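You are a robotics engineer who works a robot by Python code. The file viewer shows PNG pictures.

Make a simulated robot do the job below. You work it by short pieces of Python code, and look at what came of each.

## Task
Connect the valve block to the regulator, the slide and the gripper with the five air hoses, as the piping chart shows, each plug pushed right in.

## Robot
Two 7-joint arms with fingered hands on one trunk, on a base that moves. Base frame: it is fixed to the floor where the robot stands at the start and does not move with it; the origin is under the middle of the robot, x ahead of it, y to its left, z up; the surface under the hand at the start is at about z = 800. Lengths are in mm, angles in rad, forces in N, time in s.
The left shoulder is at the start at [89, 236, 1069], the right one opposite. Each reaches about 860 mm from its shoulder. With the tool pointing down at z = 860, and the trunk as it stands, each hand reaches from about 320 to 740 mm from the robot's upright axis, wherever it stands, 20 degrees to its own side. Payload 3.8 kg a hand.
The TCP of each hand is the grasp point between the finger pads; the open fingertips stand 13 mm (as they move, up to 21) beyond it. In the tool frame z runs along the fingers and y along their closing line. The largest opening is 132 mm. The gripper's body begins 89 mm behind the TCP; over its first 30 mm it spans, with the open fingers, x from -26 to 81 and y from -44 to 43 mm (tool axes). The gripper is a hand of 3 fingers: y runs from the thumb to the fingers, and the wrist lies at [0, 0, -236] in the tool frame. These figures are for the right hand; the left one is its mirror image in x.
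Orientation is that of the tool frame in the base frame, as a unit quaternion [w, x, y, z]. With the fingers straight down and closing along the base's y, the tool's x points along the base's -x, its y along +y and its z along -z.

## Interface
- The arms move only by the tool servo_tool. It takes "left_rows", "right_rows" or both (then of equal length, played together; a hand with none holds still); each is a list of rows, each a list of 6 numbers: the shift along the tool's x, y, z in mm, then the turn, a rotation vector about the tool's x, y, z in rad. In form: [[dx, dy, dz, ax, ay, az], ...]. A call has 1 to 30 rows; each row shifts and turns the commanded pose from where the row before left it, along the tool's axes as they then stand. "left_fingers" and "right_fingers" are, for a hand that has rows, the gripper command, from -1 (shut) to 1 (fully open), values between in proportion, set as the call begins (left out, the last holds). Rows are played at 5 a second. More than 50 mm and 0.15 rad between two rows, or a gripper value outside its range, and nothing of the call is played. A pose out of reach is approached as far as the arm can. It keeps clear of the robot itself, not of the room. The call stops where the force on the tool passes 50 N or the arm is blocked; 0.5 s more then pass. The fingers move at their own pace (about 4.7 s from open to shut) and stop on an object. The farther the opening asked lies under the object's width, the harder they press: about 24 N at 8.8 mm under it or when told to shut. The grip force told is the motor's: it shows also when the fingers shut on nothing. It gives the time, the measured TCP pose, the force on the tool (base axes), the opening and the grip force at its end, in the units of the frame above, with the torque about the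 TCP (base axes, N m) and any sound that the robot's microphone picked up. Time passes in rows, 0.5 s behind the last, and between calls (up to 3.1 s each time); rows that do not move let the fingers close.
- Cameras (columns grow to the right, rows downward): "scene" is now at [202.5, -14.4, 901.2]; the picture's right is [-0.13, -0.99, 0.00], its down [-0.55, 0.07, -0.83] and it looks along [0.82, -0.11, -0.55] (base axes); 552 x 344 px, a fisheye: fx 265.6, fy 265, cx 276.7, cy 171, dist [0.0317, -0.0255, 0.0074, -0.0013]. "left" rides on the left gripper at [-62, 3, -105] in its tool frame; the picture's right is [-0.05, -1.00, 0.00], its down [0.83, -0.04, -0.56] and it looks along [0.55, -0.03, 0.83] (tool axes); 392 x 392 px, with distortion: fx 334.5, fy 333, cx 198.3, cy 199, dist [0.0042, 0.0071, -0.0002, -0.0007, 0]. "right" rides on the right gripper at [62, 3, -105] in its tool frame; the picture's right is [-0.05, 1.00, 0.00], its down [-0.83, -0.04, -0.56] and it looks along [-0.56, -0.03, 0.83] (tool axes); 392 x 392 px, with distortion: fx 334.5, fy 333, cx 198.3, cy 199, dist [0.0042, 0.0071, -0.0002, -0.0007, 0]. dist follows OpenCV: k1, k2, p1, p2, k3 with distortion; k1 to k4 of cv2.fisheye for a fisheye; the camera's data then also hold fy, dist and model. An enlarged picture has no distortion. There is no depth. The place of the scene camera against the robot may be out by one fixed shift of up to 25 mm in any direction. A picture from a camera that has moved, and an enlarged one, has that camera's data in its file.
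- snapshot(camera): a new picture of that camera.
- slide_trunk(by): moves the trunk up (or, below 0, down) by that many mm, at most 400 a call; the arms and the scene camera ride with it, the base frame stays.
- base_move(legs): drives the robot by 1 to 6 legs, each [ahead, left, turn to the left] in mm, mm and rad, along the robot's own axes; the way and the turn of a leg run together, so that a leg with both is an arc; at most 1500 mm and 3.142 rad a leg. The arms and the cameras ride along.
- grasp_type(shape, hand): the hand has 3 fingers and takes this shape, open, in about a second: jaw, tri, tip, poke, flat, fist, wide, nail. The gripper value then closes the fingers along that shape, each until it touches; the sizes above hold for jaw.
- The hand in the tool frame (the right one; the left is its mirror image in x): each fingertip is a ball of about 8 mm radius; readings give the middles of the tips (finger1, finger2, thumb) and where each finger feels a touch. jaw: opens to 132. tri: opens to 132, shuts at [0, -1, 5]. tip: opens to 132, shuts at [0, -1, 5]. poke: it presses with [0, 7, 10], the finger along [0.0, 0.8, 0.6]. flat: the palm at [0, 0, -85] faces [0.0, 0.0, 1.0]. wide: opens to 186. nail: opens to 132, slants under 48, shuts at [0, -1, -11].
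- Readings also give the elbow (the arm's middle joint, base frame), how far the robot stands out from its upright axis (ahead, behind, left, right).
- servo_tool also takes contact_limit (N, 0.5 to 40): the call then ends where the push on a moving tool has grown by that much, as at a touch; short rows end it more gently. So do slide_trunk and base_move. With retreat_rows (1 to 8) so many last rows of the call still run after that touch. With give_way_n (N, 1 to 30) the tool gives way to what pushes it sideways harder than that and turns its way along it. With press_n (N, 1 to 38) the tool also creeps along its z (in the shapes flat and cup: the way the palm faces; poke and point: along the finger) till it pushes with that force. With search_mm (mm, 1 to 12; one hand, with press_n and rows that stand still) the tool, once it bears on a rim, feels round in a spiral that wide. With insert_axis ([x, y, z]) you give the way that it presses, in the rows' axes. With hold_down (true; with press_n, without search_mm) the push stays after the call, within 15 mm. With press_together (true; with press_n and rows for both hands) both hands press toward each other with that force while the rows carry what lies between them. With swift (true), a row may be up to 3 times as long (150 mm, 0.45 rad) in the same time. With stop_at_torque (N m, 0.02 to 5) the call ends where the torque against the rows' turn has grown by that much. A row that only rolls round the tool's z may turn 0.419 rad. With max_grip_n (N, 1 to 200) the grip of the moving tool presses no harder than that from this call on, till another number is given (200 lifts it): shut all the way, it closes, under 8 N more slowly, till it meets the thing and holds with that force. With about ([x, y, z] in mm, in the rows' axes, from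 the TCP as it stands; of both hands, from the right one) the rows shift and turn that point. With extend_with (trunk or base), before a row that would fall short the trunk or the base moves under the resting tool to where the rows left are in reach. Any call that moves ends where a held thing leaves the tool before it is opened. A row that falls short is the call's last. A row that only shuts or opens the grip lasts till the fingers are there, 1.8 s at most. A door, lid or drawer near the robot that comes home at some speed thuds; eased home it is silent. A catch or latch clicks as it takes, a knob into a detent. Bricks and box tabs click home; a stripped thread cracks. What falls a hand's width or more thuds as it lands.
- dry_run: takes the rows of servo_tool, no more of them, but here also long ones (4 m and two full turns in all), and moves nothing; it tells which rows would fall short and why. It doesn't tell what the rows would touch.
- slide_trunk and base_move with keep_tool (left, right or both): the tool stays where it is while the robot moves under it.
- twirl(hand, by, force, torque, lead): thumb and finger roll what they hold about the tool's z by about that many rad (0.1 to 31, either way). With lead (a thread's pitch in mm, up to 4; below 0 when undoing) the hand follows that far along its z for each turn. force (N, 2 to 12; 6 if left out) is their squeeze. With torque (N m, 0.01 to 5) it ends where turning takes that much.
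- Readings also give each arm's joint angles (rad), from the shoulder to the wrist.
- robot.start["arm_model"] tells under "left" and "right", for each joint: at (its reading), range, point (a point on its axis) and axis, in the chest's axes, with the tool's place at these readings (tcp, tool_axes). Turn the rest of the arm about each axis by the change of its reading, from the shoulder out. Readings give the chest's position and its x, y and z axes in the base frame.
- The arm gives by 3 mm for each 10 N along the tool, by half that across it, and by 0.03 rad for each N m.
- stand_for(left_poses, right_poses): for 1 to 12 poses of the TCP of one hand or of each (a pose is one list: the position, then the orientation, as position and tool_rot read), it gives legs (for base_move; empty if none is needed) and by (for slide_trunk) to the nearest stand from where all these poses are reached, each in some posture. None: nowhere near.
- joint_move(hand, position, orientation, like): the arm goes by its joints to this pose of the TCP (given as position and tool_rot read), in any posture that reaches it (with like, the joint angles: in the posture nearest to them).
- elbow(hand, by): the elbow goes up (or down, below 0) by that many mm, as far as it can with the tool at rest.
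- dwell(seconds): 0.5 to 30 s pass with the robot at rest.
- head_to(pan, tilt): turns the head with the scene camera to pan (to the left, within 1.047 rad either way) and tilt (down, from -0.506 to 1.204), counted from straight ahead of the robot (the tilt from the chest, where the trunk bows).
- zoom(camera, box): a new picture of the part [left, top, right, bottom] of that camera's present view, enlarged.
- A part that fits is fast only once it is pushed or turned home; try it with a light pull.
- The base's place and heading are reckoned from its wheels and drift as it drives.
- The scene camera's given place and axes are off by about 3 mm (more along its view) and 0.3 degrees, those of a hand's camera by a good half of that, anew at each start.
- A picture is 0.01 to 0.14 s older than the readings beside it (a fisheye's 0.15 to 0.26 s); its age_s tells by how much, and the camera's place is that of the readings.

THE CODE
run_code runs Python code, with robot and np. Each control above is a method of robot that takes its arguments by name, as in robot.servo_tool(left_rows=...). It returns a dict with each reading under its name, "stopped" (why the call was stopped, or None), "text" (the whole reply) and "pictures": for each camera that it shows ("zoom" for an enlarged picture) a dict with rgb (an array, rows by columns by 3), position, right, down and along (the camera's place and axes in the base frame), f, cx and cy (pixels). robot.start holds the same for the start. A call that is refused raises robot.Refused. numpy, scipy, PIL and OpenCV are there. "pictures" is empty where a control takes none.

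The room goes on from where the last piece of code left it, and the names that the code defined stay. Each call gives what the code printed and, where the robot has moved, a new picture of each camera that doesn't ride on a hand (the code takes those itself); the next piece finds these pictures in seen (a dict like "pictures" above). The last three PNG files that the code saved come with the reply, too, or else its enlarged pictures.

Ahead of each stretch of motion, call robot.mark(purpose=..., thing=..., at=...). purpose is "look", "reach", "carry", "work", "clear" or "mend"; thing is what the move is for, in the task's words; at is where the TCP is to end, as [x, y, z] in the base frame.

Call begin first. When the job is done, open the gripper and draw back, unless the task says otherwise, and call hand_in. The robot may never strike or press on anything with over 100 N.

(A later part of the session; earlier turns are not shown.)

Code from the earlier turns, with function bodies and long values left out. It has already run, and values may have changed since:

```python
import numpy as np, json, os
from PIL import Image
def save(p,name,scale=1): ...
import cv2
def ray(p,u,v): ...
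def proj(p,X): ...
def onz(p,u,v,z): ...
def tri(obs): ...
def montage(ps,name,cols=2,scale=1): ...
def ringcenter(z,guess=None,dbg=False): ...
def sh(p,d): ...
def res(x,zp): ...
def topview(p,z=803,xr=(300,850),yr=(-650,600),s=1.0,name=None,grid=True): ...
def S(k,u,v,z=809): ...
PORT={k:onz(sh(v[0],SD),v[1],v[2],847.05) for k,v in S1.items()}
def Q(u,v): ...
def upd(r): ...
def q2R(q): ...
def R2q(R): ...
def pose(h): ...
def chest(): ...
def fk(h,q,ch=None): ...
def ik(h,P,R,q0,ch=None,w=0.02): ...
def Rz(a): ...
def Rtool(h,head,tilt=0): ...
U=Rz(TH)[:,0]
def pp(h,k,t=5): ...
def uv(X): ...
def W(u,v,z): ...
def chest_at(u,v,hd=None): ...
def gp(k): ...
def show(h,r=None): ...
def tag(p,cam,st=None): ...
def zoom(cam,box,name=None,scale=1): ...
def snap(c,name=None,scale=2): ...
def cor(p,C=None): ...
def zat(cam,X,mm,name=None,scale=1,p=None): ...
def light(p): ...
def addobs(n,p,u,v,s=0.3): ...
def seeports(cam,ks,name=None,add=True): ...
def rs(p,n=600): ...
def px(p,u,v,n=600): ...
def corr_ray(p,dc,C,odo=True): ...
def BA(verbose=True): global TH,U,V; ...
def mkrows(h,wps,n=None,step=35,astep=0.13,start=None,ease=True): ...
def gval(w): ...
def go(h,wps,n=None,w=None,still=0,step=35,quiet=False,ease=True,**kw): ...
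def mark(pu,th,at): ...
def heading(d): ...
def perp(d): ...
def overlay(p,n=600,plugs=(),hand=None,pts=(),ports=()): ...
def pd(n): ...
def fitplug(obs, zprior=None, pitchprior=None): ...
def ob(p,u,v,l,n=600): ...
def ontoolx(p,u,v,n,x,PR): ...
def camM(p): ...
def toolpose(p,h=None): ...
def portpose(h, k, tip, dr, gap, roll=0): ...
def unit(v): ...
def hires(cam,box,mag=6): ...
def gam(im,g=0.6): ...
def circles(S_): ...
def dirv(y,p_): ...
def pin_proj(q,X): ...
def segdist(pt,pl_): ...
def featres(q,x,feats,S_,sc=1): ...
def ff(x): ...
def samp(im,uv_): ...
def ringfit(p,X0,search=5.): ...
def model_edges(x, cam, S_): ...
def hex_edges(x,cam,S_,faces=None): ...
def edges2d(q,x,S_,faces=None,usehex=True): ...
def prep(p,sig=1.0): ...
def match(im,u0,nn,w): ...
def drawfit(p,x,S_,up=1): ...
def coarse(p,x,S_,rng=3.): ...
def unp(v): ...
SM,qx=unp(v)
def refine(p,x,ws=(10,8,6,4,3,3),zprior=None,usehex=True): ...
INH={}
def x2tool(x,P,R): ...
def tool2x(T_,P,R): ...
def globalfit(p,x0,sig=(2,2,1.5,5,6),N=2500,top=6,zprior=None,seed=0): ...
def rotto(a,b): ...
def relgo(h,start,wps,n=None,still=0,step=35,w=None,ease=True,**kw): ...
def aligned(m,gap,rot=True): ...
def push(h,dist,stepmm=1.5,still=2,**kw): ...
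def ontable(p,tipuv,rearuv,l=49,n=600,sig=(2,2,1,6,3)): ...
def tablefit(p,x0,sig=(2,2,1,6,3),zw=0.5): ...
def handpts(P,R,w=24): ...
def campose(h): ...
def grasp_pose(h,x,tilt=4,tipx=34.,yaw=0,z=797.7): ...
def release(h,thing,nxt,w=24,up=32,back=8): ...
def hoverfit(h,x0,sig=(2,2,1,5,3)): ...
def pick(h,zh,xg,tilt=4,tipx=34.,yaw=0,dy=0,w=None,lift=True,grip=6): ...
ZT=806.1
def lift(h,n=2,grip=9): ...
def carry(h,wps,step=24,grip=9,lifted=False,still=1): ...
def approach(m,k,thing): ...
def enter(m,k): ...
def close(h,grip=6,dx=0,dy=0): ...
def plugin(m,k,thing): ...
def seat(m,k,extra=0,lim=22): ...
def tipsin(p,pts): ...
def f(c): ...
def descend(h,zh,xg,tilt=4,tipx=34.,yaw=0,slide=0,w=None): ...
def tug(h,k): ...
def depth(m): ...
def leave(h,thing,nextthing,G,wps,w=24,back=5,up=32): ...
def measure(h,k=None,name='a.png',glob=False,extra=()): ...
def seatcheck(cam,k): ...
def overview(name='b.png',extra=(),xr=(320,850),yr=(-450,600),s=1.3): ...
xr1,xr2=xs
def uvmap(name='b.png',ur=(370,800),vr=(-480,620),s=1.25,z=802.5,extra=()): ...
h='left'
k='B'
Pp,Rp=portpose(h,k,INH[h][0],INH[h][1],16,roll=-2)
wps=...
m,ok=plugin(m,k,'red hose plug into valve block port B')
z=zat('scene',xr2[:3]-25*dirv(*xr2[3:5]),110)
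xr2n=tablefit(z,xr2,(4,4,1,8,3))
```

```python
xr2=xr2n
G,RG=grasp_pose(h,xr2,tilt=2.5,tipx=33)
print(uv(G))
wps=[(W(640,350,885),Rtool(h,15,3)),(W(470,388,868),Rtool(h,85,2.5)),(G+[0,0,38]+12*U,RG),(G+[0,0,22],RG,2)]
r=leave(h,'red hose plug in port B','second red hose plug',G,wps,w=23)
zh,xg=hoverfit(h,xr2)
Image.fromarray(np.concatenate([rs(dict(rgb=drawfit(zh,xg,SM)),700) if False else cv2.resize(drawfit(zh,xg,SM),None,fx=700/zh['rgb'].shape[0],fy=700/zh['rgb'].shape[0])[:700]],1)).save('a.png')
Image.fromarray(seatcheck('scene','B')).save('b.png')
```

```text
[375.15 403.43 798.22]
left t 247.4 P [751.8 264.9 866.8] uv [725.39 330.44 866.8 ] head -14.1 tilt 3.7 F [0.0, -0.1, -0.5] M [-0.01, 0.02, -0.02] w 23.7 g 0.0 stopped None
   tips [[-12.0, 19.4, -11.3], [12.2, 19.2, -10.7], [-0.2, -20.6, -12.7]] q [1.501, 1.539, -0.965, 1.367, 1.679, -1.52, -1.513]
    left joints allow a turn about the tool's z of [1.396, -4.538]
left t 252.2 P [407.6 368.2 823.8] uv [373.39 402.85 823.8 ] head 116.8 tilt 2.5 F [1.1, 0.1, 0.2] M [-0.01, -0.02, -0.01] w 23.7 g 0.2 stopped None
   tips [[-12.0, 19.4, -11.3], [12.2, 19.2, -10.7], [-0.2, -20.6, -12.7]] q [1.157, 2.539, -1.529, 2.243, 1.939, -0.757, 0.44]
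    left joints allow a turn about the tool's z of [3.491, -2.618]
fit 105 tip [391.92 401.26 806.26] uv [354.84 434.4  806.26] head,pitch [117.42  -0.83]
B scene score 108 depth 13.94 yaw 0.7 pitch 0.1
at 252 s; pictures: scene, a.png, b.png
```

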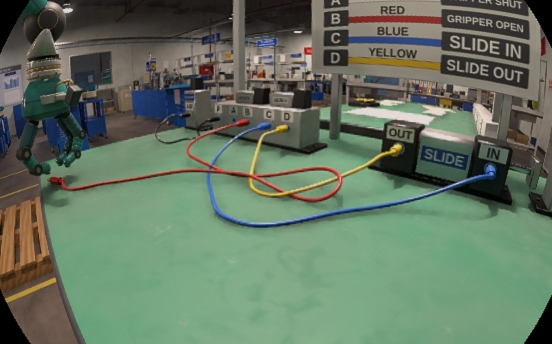

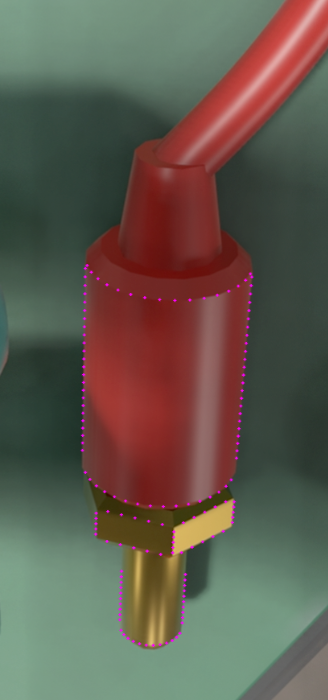

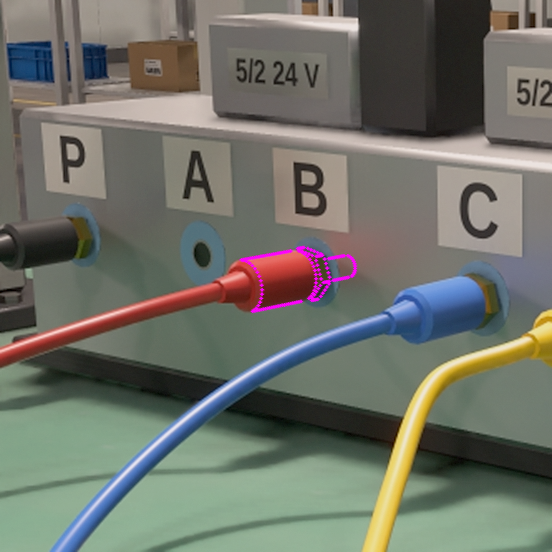

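```python
r=descend(h,zh,xg,tilt=2.5,tipx=33.3)
m=measure(h,glob=True,extra=[zoom(h,[60,40,340,320])])
```

```text
left t 254.4 P [408.7 369.7 796.4] uv [374.35 404.44 796.4 ] head 117.4 tilt 2.9 F [-0.7, -0.3, 1.4] M [-0.01, 0.01, 0.01] w 23.9 g 0.0 stopped stopped in row 7 (left hand): the force on the tool changed by as much as was asked; the commanded pose now lies on the row's line, as far along as the tool got
   tips [[-12.0, 19.4, -11.3], [12.2, 19.2, -10.7], [-0.2, -20.6, -12.7]] q [1.115, 2.47, -1.557, 2.232, 1.868, -0.682, 0.511]
    left_touch [[-15.4, 13.7, -4.3], None, None]
    left joints allow a turn about the tool's z of [3.491, -3.142]
    stopped in row 7 (left hand) the force on the tool changed by as much as was asked; the commanded pose now lies on the row's line, as far along as the tool got
expected contact 797.4272438260823
fit 104 in tool [33.51 -0.96 -8.04] [-0.05  3.59] yaw err 122.5 pitch -0.7
at 254 s; pictures: scene, a.png
```

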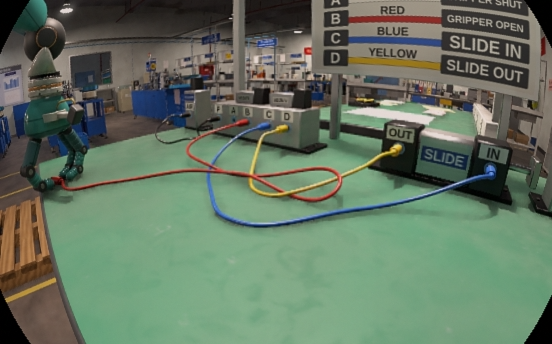

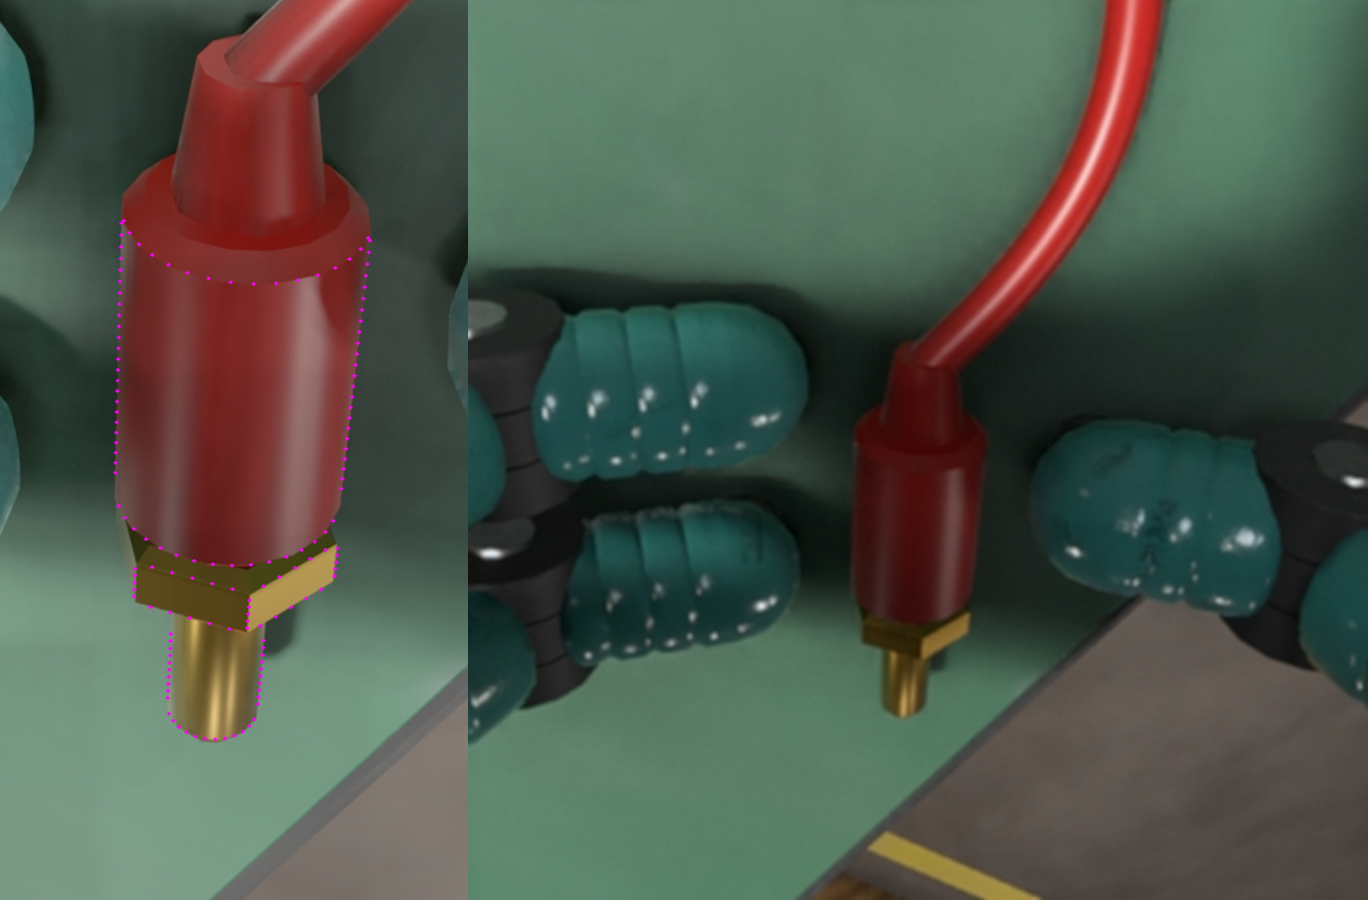

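```python
m=close(h,dx=0.9)
```

```text
left t 257.9 P [407.8 370.7 796.9] uv [373.37 405.36 796.9 ] head 117.4 tilt 2.9 F [0.3, -0.4, 3.4] M [-0.03, -0.02, -0.01] w 8.5 g 5.9 stopped None
   tips [[-12.1, 10.4, -11.6], [12.3, 11.0, -10.2], [-0.2, -13.5, -12.8]] q [1.114, 2.47, -1.559, 2.232, 1.866, -0.679, 0.51]
    left_mean force [-0.12, 0.27, 2.85]
    left_touch [[-9.4, 10.2, -8.1], [11.2, 4.8, -11.5], [1.4, -6.7, -11.4]]
    right_mean force [-0.14, -0.23, 0.09]
    left joints allow a turn about the tool's z of [3.491, -3.142]
fit 82 in tool [33.25 -6.11 -8.5 ] [-8.78  3.32] yaw err 131.3 pitch -0.4
at 258 s; pictures: scene, a.png
```

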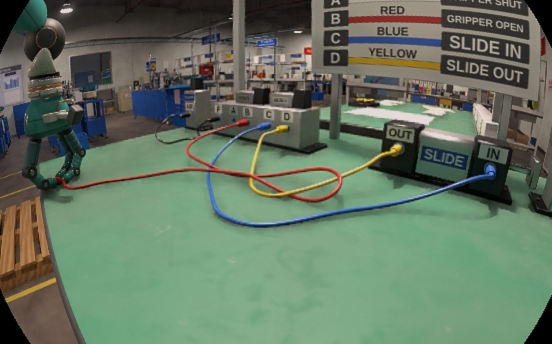

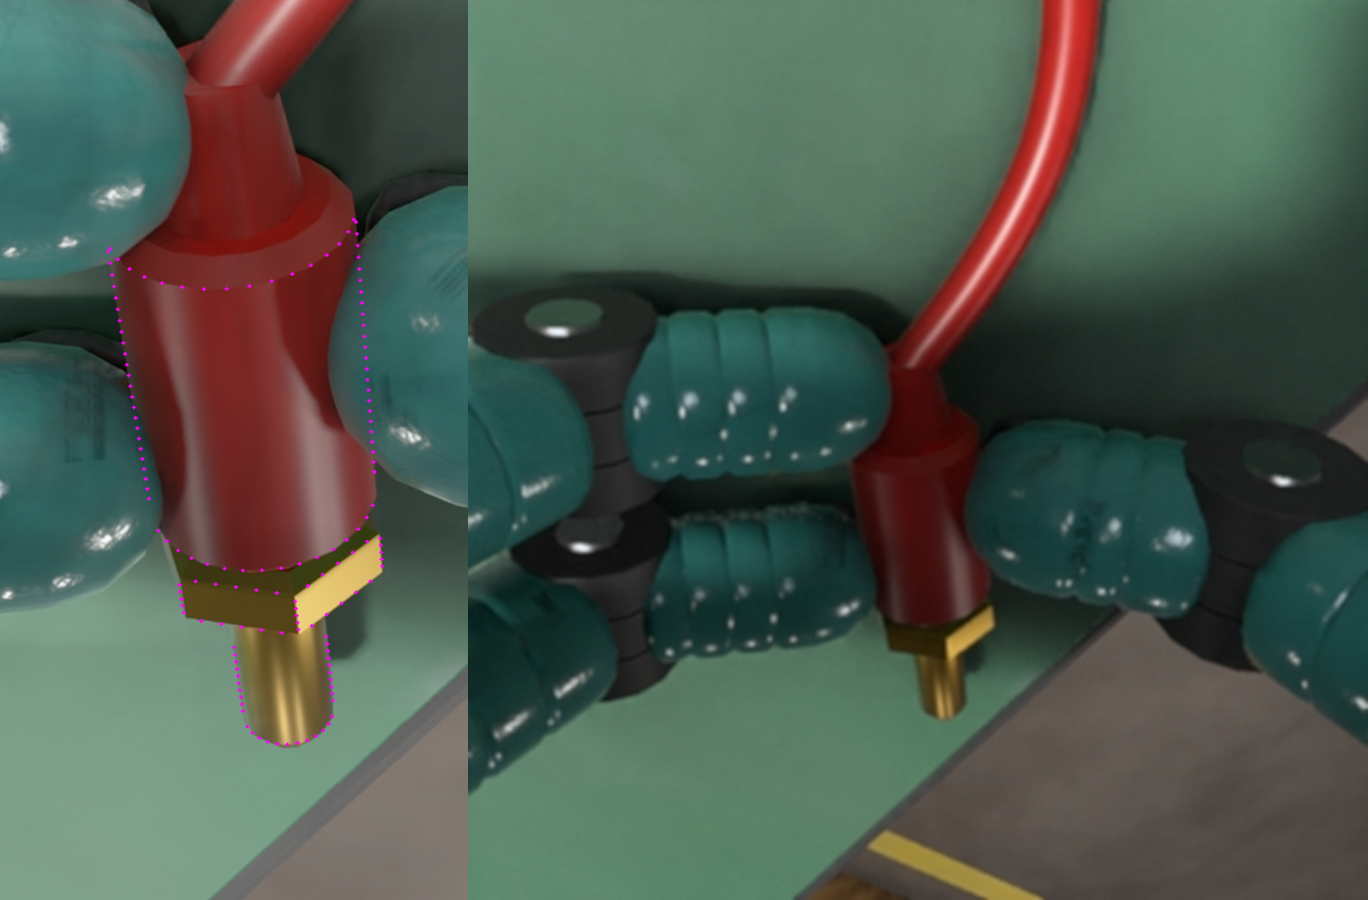

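```python
k='OPEN'
Pp,Rp=portpose(h,k,INH[h][0],INH[h][1],16,roll=-5);Pp[2]+=3
print(uv(Pp))
w1=[(W(415,378,875),Rtool(h,100,3)),(W(515,275,950),Rtool(h,55,3)),(W(580,125,980),Rtool(h,10,3)),(W(612,-40,960),Rtool(h,-20,3))]
w2=[(W(650,-180,900),Rtool(h,-20,3)),(W(688,-250,858),Rp),(Pp,Rp,2.5)]
P,R=campose(h)
rows=mkrows(h,[(P+[0,0,20],R)]+w1+w2,step=42,astep=.14,start=(P,R),ease=False);print(len(rows))
print(robot.dry_run(left_rows=rows[:30])['text'][:900])
```

```text
[ 706.73 -263.54  836.56]
27
every row is in reach
left fingertips at the last pose, as now bent (base frame): [[664.0, -333.0, 850.0], [687.0, -340.0, 851.0], [681.0, -312.0, 850.0]]
at 258 s; pictures: scene
```

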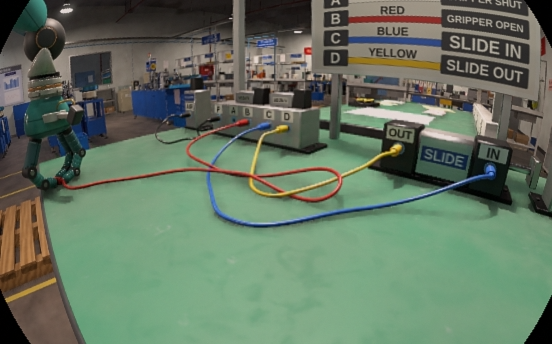

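```python
mark('look','red hose and the gripper ports',P)
r=upd(robot.head_to(pan=0.3,tilt=0.42))
mark('carry','red hose plug to gripper port OPEN',Pp)
r=carry(h,w1,step=24,grip=8,still=0)
m=measure(h,glob=True,extra=[snap(h)])
snap('scene','b.png',2.5);
```

```text
left t 265.6 P [605.3 -95.1 960.6] uv [611.34 -41.12 960.6 ] head -19.9 tilt 3.0 F [0.1, 0.4, -0.6] M [0.01, -0.01, -0.01] w 7.2 g 7.8 stopped None
   tips [[-11.7, 10.1, -11.4], [12.3, 11.0, -10.2], [0.2, -13.2, -12.7]] q [1.976, 1.04, -1.014, 2.014, 1.765, -1.765, -0.377]
    left_touch [[-6.1, 7.7, -11.2], [11.6, 4.7, -9.9], [0.5, -6.9, -9.1]]
    left joints allow a turn about the tool's z of [2.618, -3.491]
fit 83 in tool [33.57 -6.19 -7.78] [-9.24  2.38] yaw err -5.5 pitch 0.6
at 266 s; pictures: scene, a.png, b.png
```

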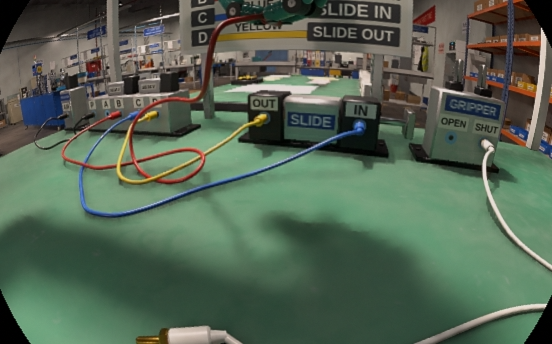

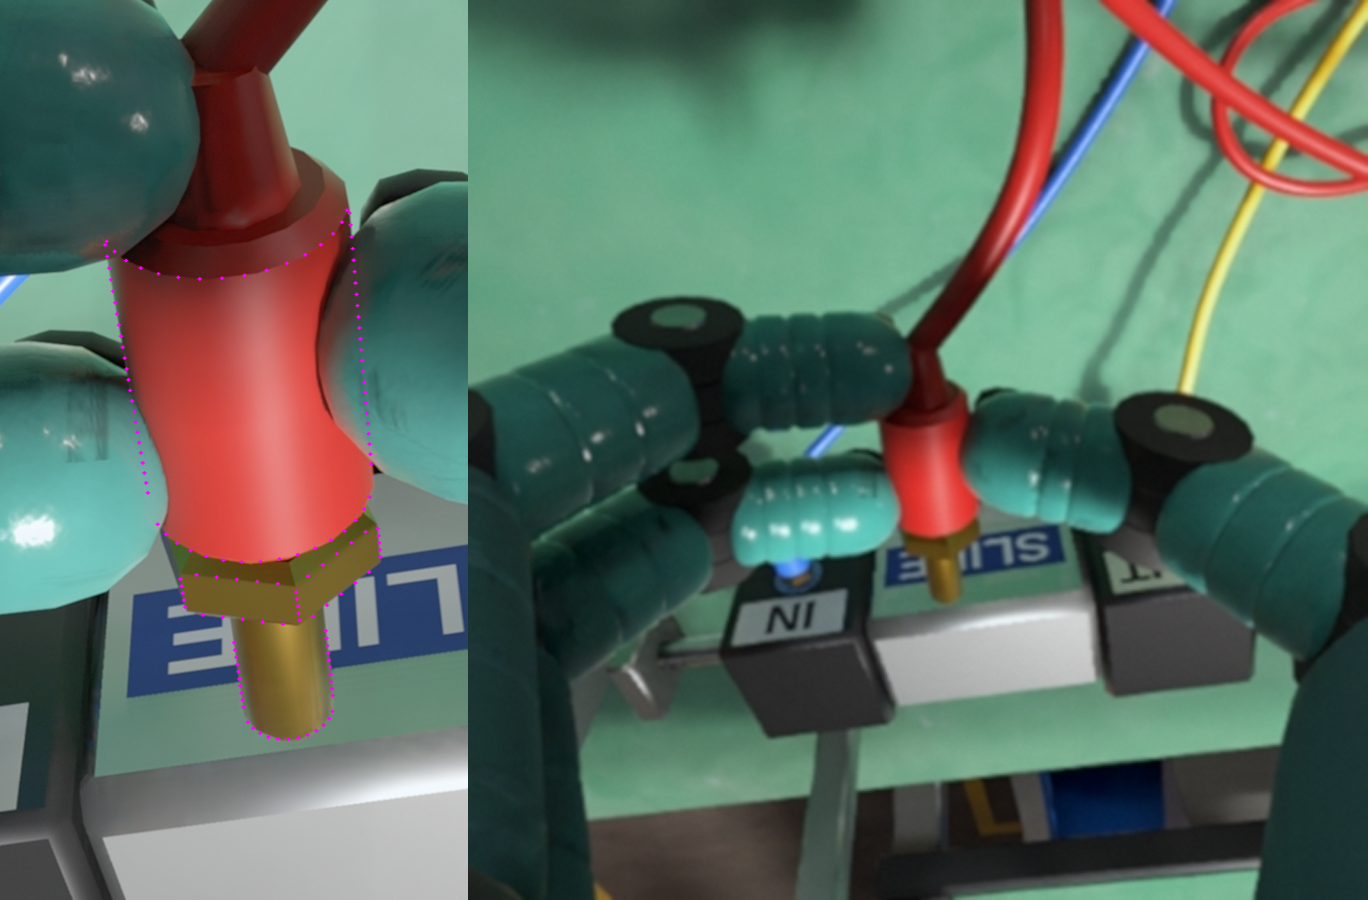

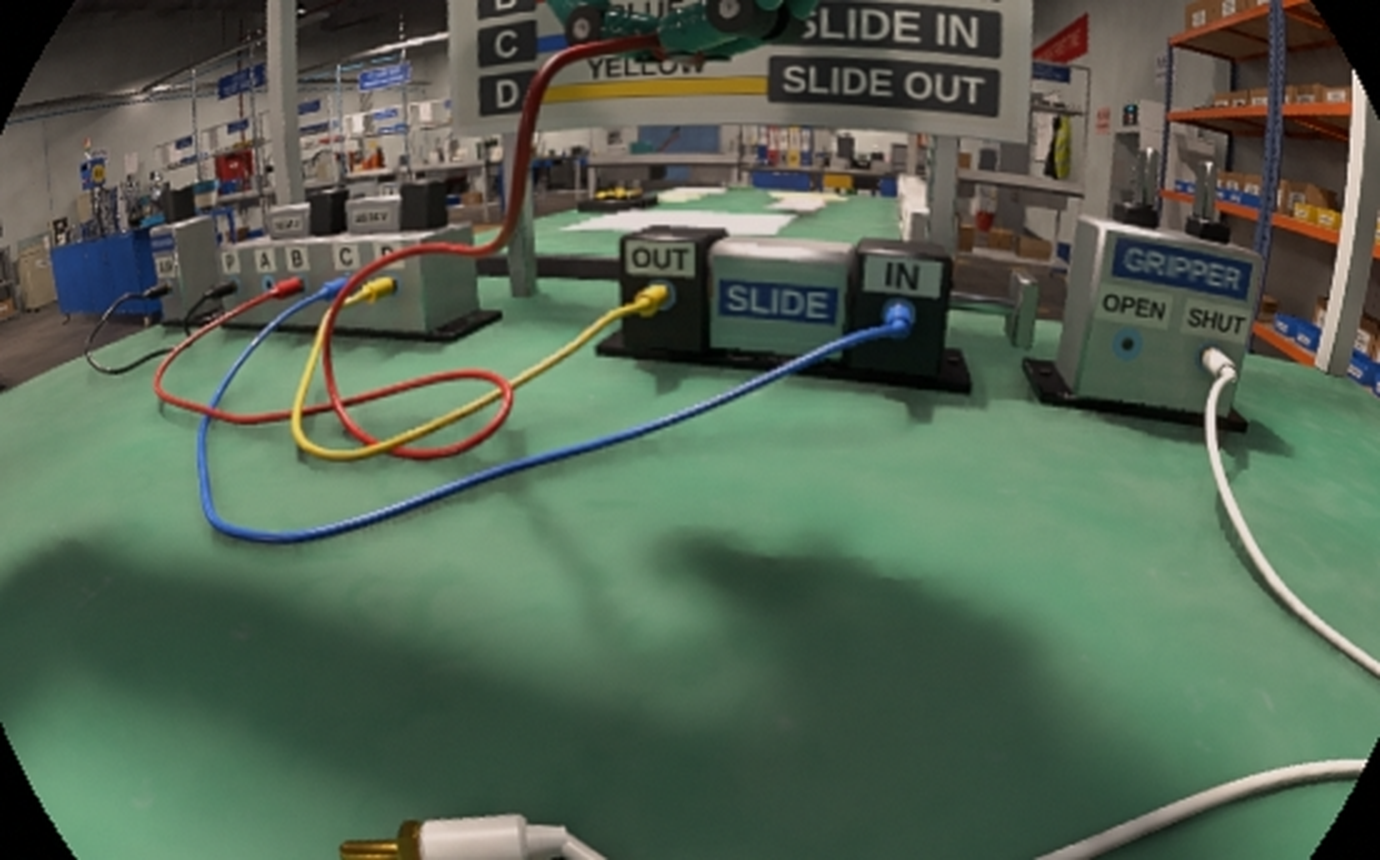

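```python
r=carry(h,[(W(635,-120,928),Rtool(h,-22,3)),(W(660,-195,890),Rtool(h,-20,3))],step=18,grip=9,lifted=True,still=0)
m=measure(h,glob=True,extra=[snap(h)])
snap('scene','b.png',2.5);
```

```text
left t 268.0 P [ 639.  -251.4  888.7] uv [ 658.75 -193.82  888.7 ] head -20.4 tilt 3.1 F [0.1, -0.3, -0.1] M [0.03, -0.02, -0.02] w 6.2 g 8.7 stopped None
   tips [[-11.5, 9.1, -10.7], [11.6, 9.7, -11.3], [0.2, -13.2, -12.7]] q [2.019, 0.55, -1.187, 1.564, 1.545, -1.67, -0.387]
    left_touch [[-5.6, 6.9, -11.1], [11.6, 4.4, -10.4], [1.2, -6.9, -10.3]]
    left joints allow a turn about the tool's z of [2.618, -3.316]
fit 76 in tool [33.69 -6.26 -7.58] [-9.18  2.27] yaw err -6.1 pitch 0.8
at 268 s; pictures: scene, a.png, b.png
```

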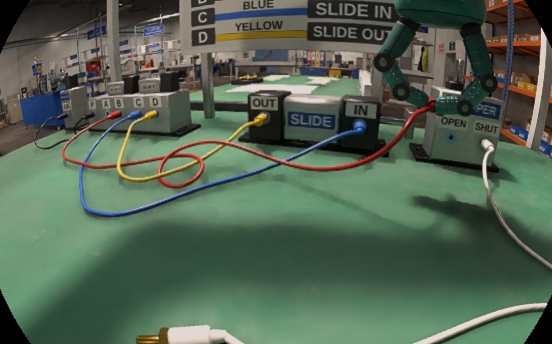

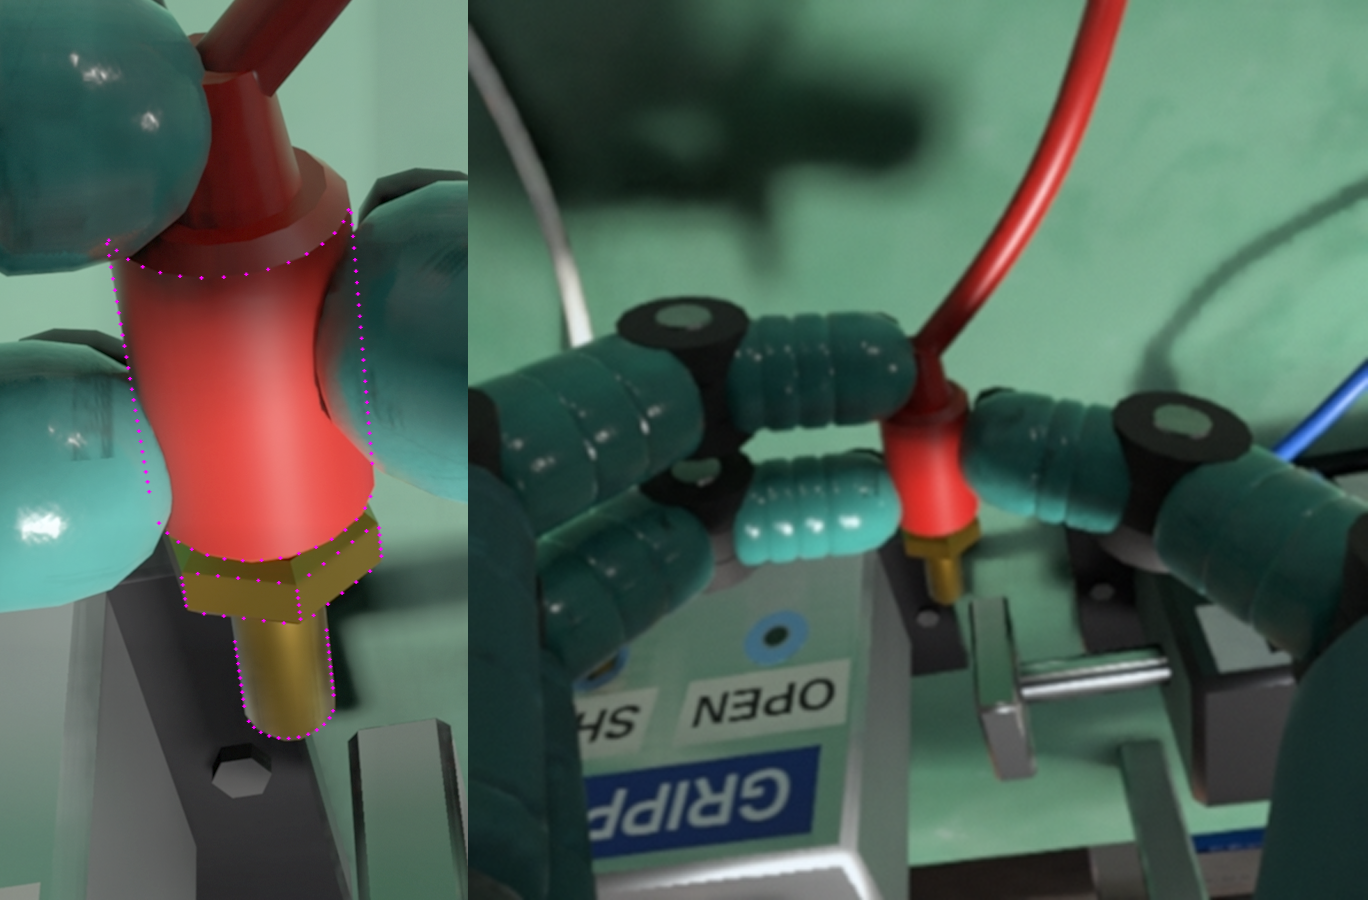

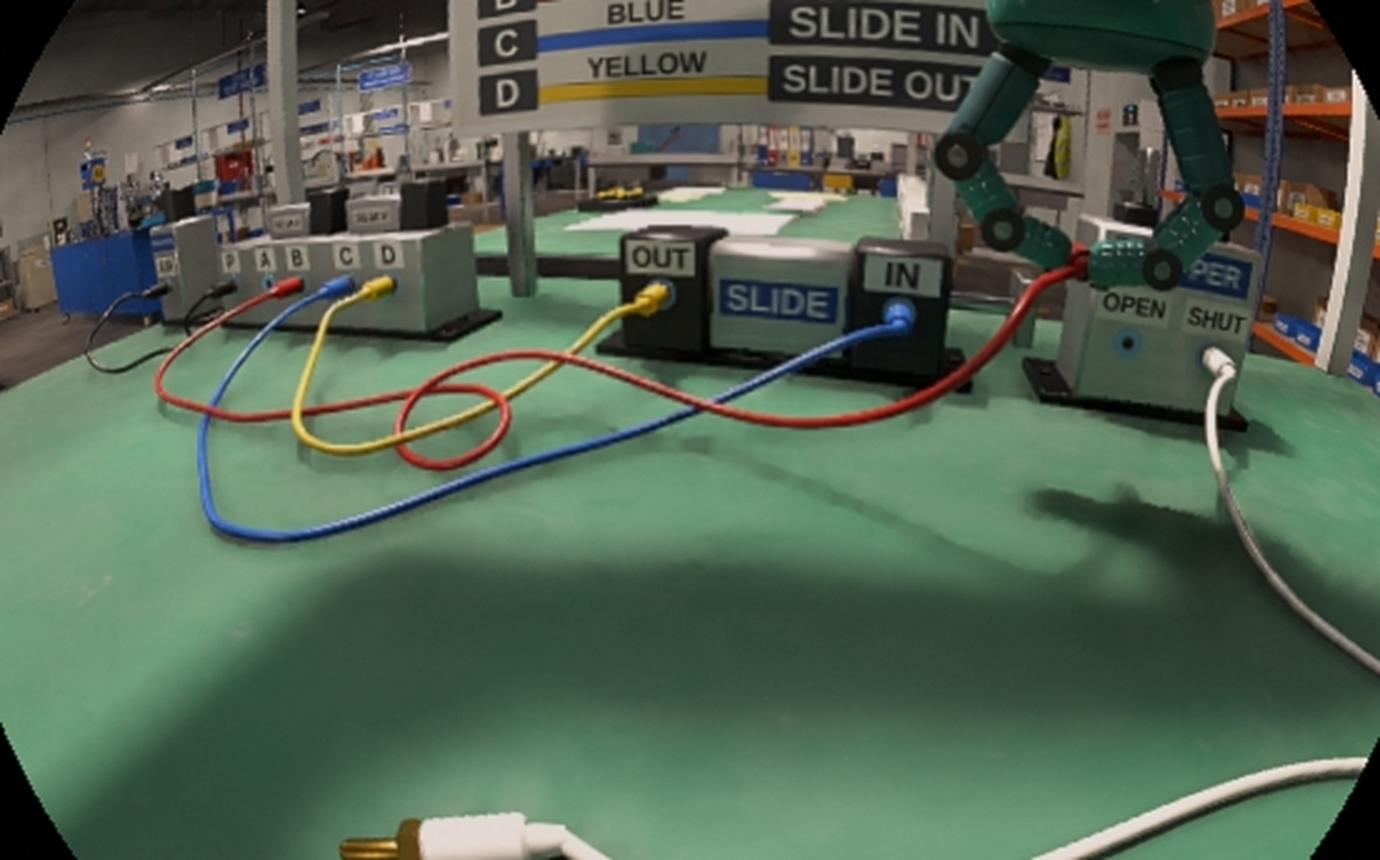

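```python
Pp,Rp=portpose(h,k,INH[h][0],INH[h][1],15,roll=-6);Pp[2]+=3
r=carry(h,[(W(688,-248,858),Rp),(Pp,Rp,2.5)],step=18,grip=8,lifted=True,still=1)
m=measure(h,k,glob=True,extra=[snap(h)])
snap('scene','b.png',2.5);
```

```text
left t 269.7 P [ 677.9 -324.7  836.3] uv [ 703.99 -263.39  836.3 ] head -13.9 tilt 2.9 F [-0.7, 0.4, 0.3] M [0.02, 0.0, -0.03] w 6.2 g 8.4 stopped None
   tips [[-11.5, 9.1, -10.7], [11.6, 9.7, -11.3], [0.2, -13.2, -12.7]] q [1.97, 0.339, -1.203, 1.192, 1.461, -1.517, -0.466]
    left_touch [[-6.2, 6.9, -11.0], [10.4, 5.3, -10.9], [0.9, -7.1, -9.9]]
    left joints allow a turn about the tool's z of [2.443, -3.491]
fit 73 in tool [33.71 -6.14 -7.51] [-8.99  2.27] yaw err -0.2 pitch -0.0
ring n 94 at [ 756.1  -256.94  845.59] plane [ 755.97 -256.93  845.69] port-tip [16.01  3.12  0.23]
at 270 s; pictures: scene, a.png, b.png
```

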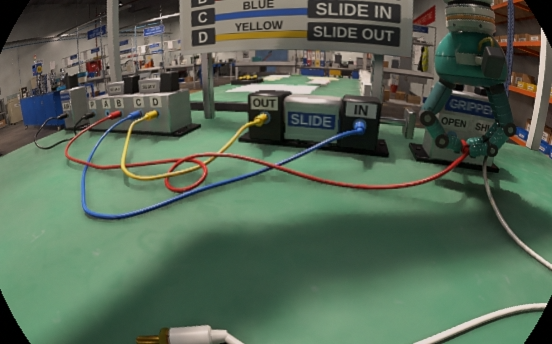

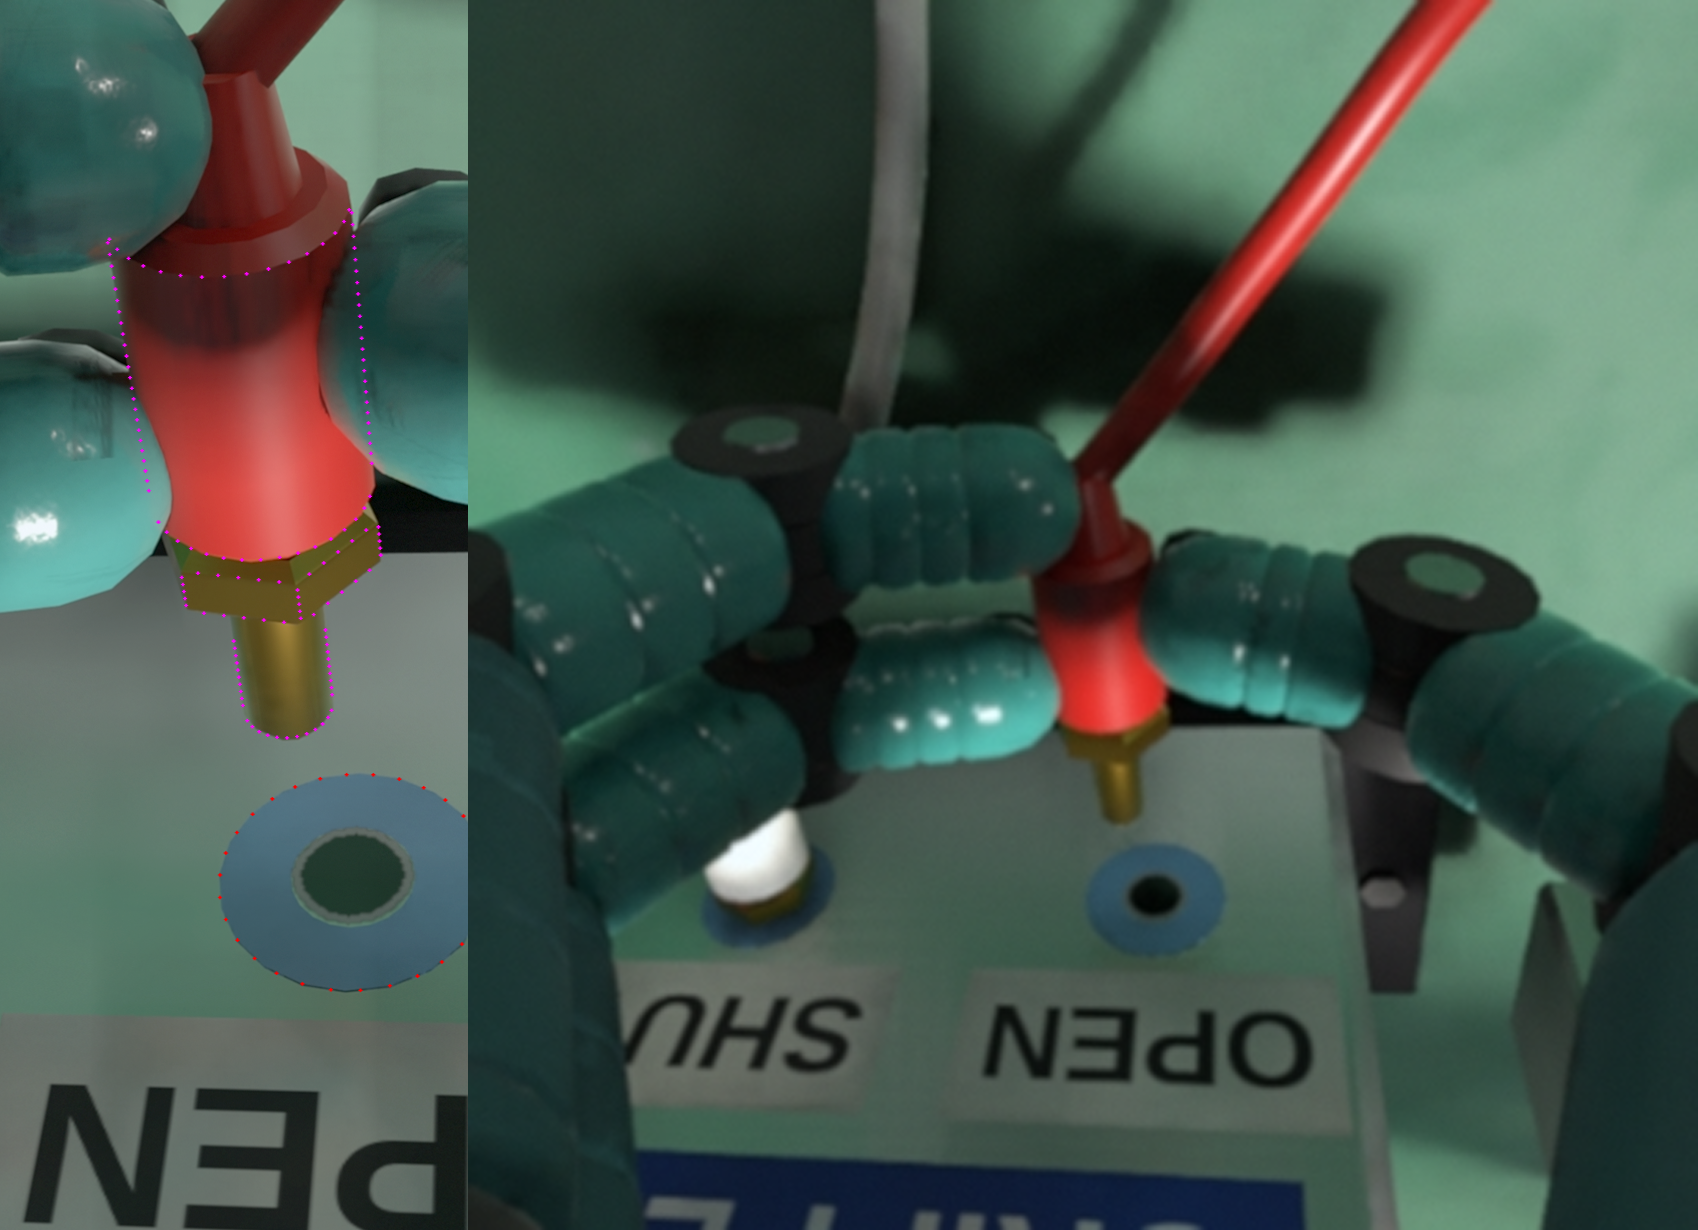

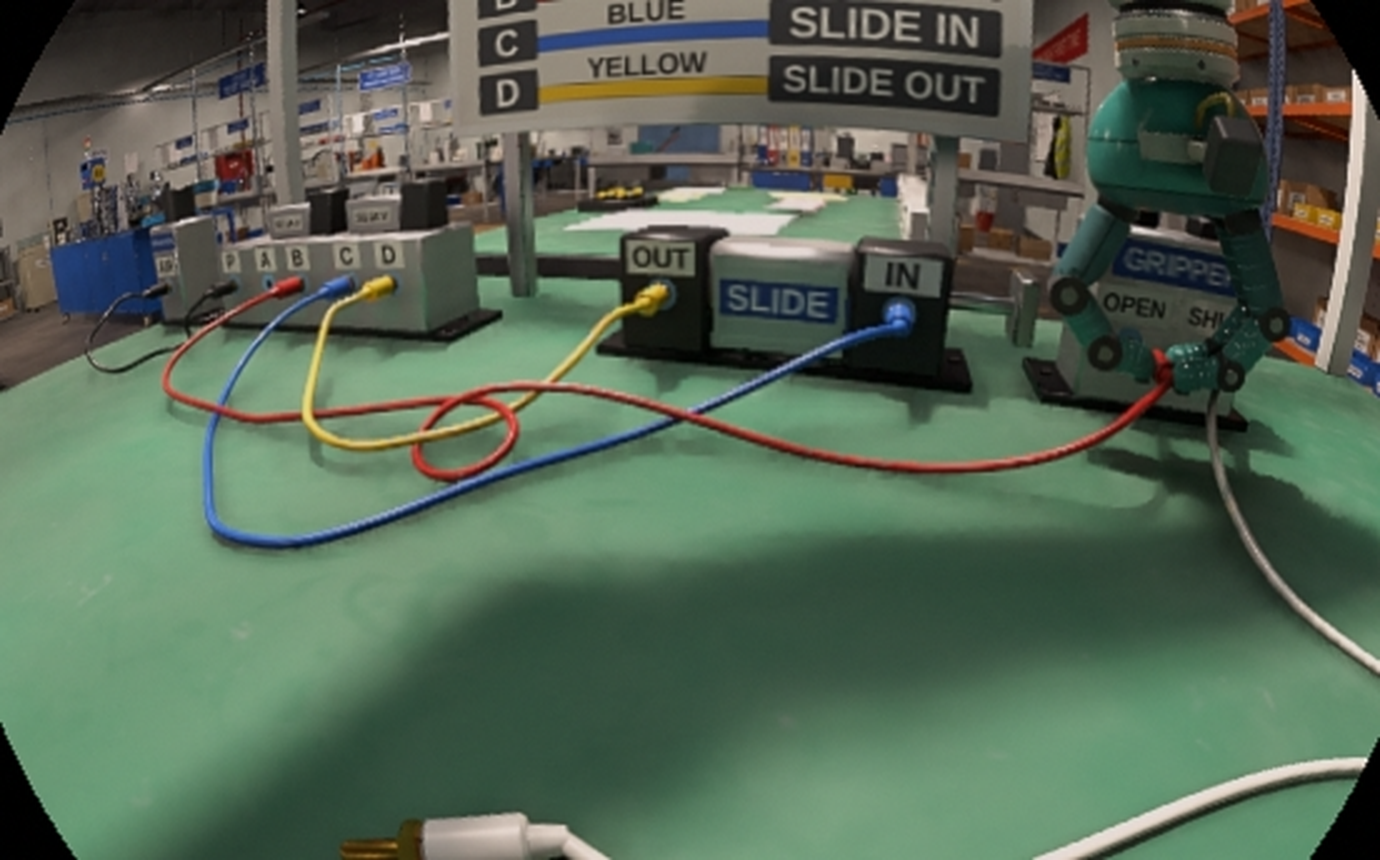

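```python
OPEN_old=PORT['OPEN'].copy();PORT['OPEN']=np.array(m['ring']['c'])
m,ok=plugin(m,k,'red hose plug into gripper port OPEN');print(ok)
```

```text
left t 270.6 P [ 692.6 -325.   836.5] uv [ 718.66 -262.38  836.5 ] head -14.1 tilt 3.2 F [-0.3, 0.1, 0.2] M [0.03, 0.01, -0.05] w 6.2 g 7.9 stopped None
   tips [[-11.5, 9.1, -10.7], [11.6, 9.7, -11.3], [0.2, -13.2, -12.7]] q [1.983, 0.33, -1.218, 1.129, 1.478, -1.501, -0.515]
    left_touch [[-5.4, 6.4, -11.3], [11.1, 5.3, -9.9], [1.3, -7.0, -9.6]]
    left joints allow a turn about the tool's z of [2.443, -3.491]
fit 66 in tool [33.6  -6.15 -7.54] [-9.06  2.44] yaw err -0.2 pitch -0.2
ring n 103 at [ 756.63 -256.7   845.4 ] plane [ 755.97 -256.6   846.02] port-tip [ 4.    1.28 -0.75]
left t 272.1 P [ 699.3 -323.7  836.5] uv [ 725.22 -260.49  836.5 ] head -14.1 tilt 3.2 F [-4.0, 0.6, 0.5] M [-0.01, -0.08, -0.02] w 5.4 g 8.0 stopped None
   tips [[-11.7, 10.1, -10.4], [11.6, 9.7, -11.3], [0.2, -13.2, -12.7]] q [1.984, 0.321, -1.216, 1.089, 1.478, -1.499, -0.546]
    left_touch [[-5.9, 8.2, -10.4], [9.6, 5.1, -9.3], [1.1, -7.1, -10.0]]
    left joints allow a turn about the tool's z of [2.443, -3.491]
fit 61 in tool [33.04 -6.48 -7.97] [-9.8   1.47] yaw err 0.7 pitch 0.7
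ring n 96 at [ 756.56 -257.48  844.28] plane [ 755.97 -257.38  844.87] port-tip [-3.62 -0.01 -0.32]
depth 3.76
left t 274.5 P [ 710.  -324.7  835.8] uv [ 735.97 -260.54  835.8 ] head -14.1 tilt 2.8 F [-21.8, 5.6, 3.4] M [-0.04, -0.15, 0.05] w 4.7 g 13.6 stopped None
   tips [[-12.2, 9.2, -9.8], [11.6, 9.7, -11.3], [0.2, -13.2, -12.7]] q [1.993, 0.29, -1.213, 0.997, 1.482, -1.503, -0.609]
    left_mean force [-20.67, 5.75, 1.43]
    left_touch [[-6.8, 4.8, -6.1], [9.9, 3.6, -9.6], [1.5, -7.3, -10.0]]
    right_mean force [0.1, -0.07, -0.01]
    left joints allow a turn about the tool's z of [2.269, -3.665]
    heard snap
fit 44 in tool [32.38 -7.13 -8.36] [-11.08   1.27] yaw err 1.7 pitch 0.5
ring n 55 at [ 756.6  -258.5   844.28] plane [ 755.97 -258.39  845.  ] port-tip [-13.79  -0.01  -0.02]
pushed 18.223160781414705 depth 13.7
left t 275.8 P [ 707.9 -323.3  835.2] uv [ 733.75 -259.33  835.2 ] head -13.8 tilt 3.3 F [4.2, -2.4, 1.9] M [0.0, 0.03, 0.0] w 4.5 g 14.3 stopped None
   tips [[-12.0, 8.3, -11.1], [11.6, 9.7, -11.3], [0.2, -13.2, -12.7]] q [1.988, 0.307, -1.21, 1.044, 1.47, -1.503, -0.574]
    left_mean force [3.32, -1.95, 1.52]
    left_touch [[-5.3, 7.8, -10.7], [11.5, 6.2, -10.2], [1.3, -6.7, -10.2]]
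    right_mean force [0.22, -0.39, -0.04]
    left joints allow a turn about the tool's z of [2.443, -3.491]
fit 48 in tool [33.68 -5.77 -8.05] [-8.56  1.4 ] yaw err -0.4 pitch 1.1
ring n 59 at [ 756.01 -256.47  845.03] plane [ 755.97 -256.46  845.08] port-tip [-13.58   0.13  -0.37]
depth 13.67
True
at 276 s; pictures: scene, b.png, a.png
```

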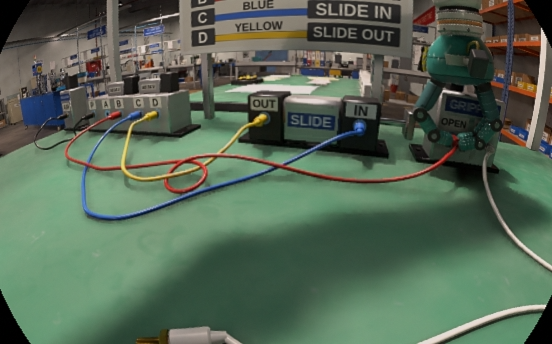

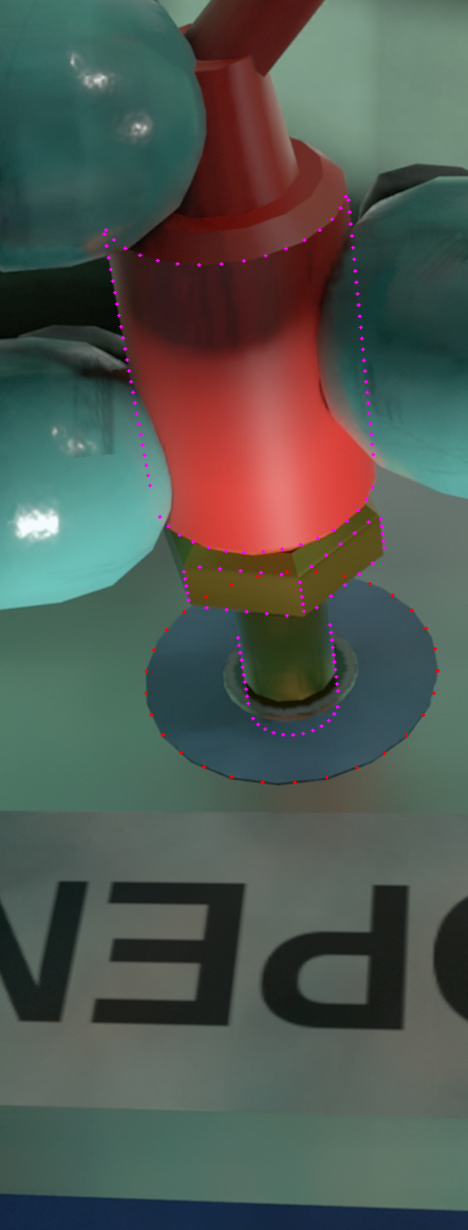

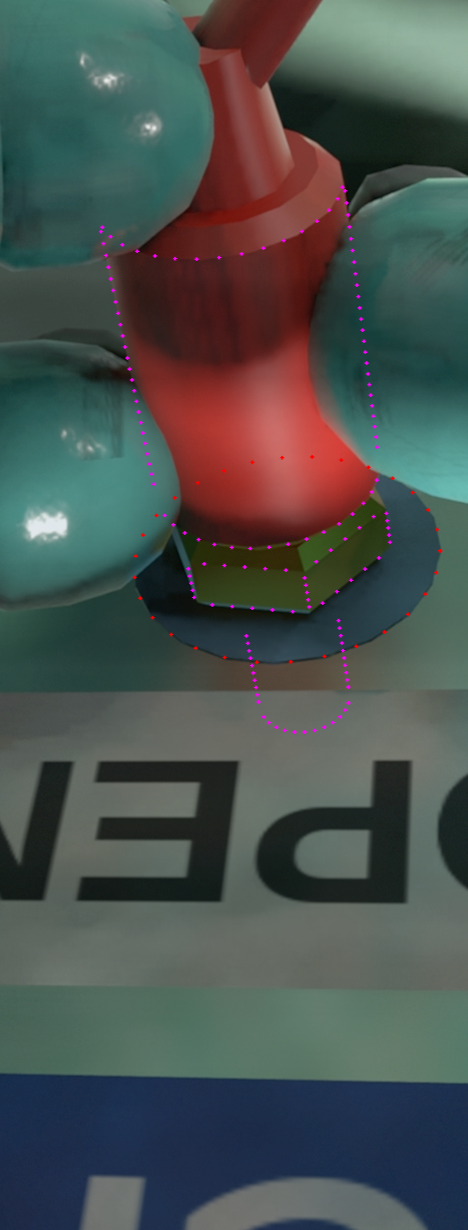

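```python
z=zoom('scene',[120,224,250,344],'a.png')
print(z['rgb'].shape, uv(z['position']))
p=cor(snap('scene'))
t=onz(p,136,340,ZT);b=onz(p,226,334,ZT);print(uv(t),uv(b),heading(t-b))
xw0=np.r_[t,np.arctan2(*(t-b)[1::-1]),0,0]
xw=tablefit(z,xw0,(3,3,1,8,3))
Image.fromarray(drawfit(z,xw,SM,900/z['rgb'].shape[0])).save('a.png')
```

```text
(552, 552, 3) [ 376.17 -109.41  925.  ]
[424.66 -24.91 806.1 ] [450.05 -67.73 806.1 ] 115.57860812629235
fit 110 tip [419.07 -64.88 807.51] uv [423.17 -27.51 807.51] head,pitch [115.85   0.35]
at 276 s; pictures: a.png
```

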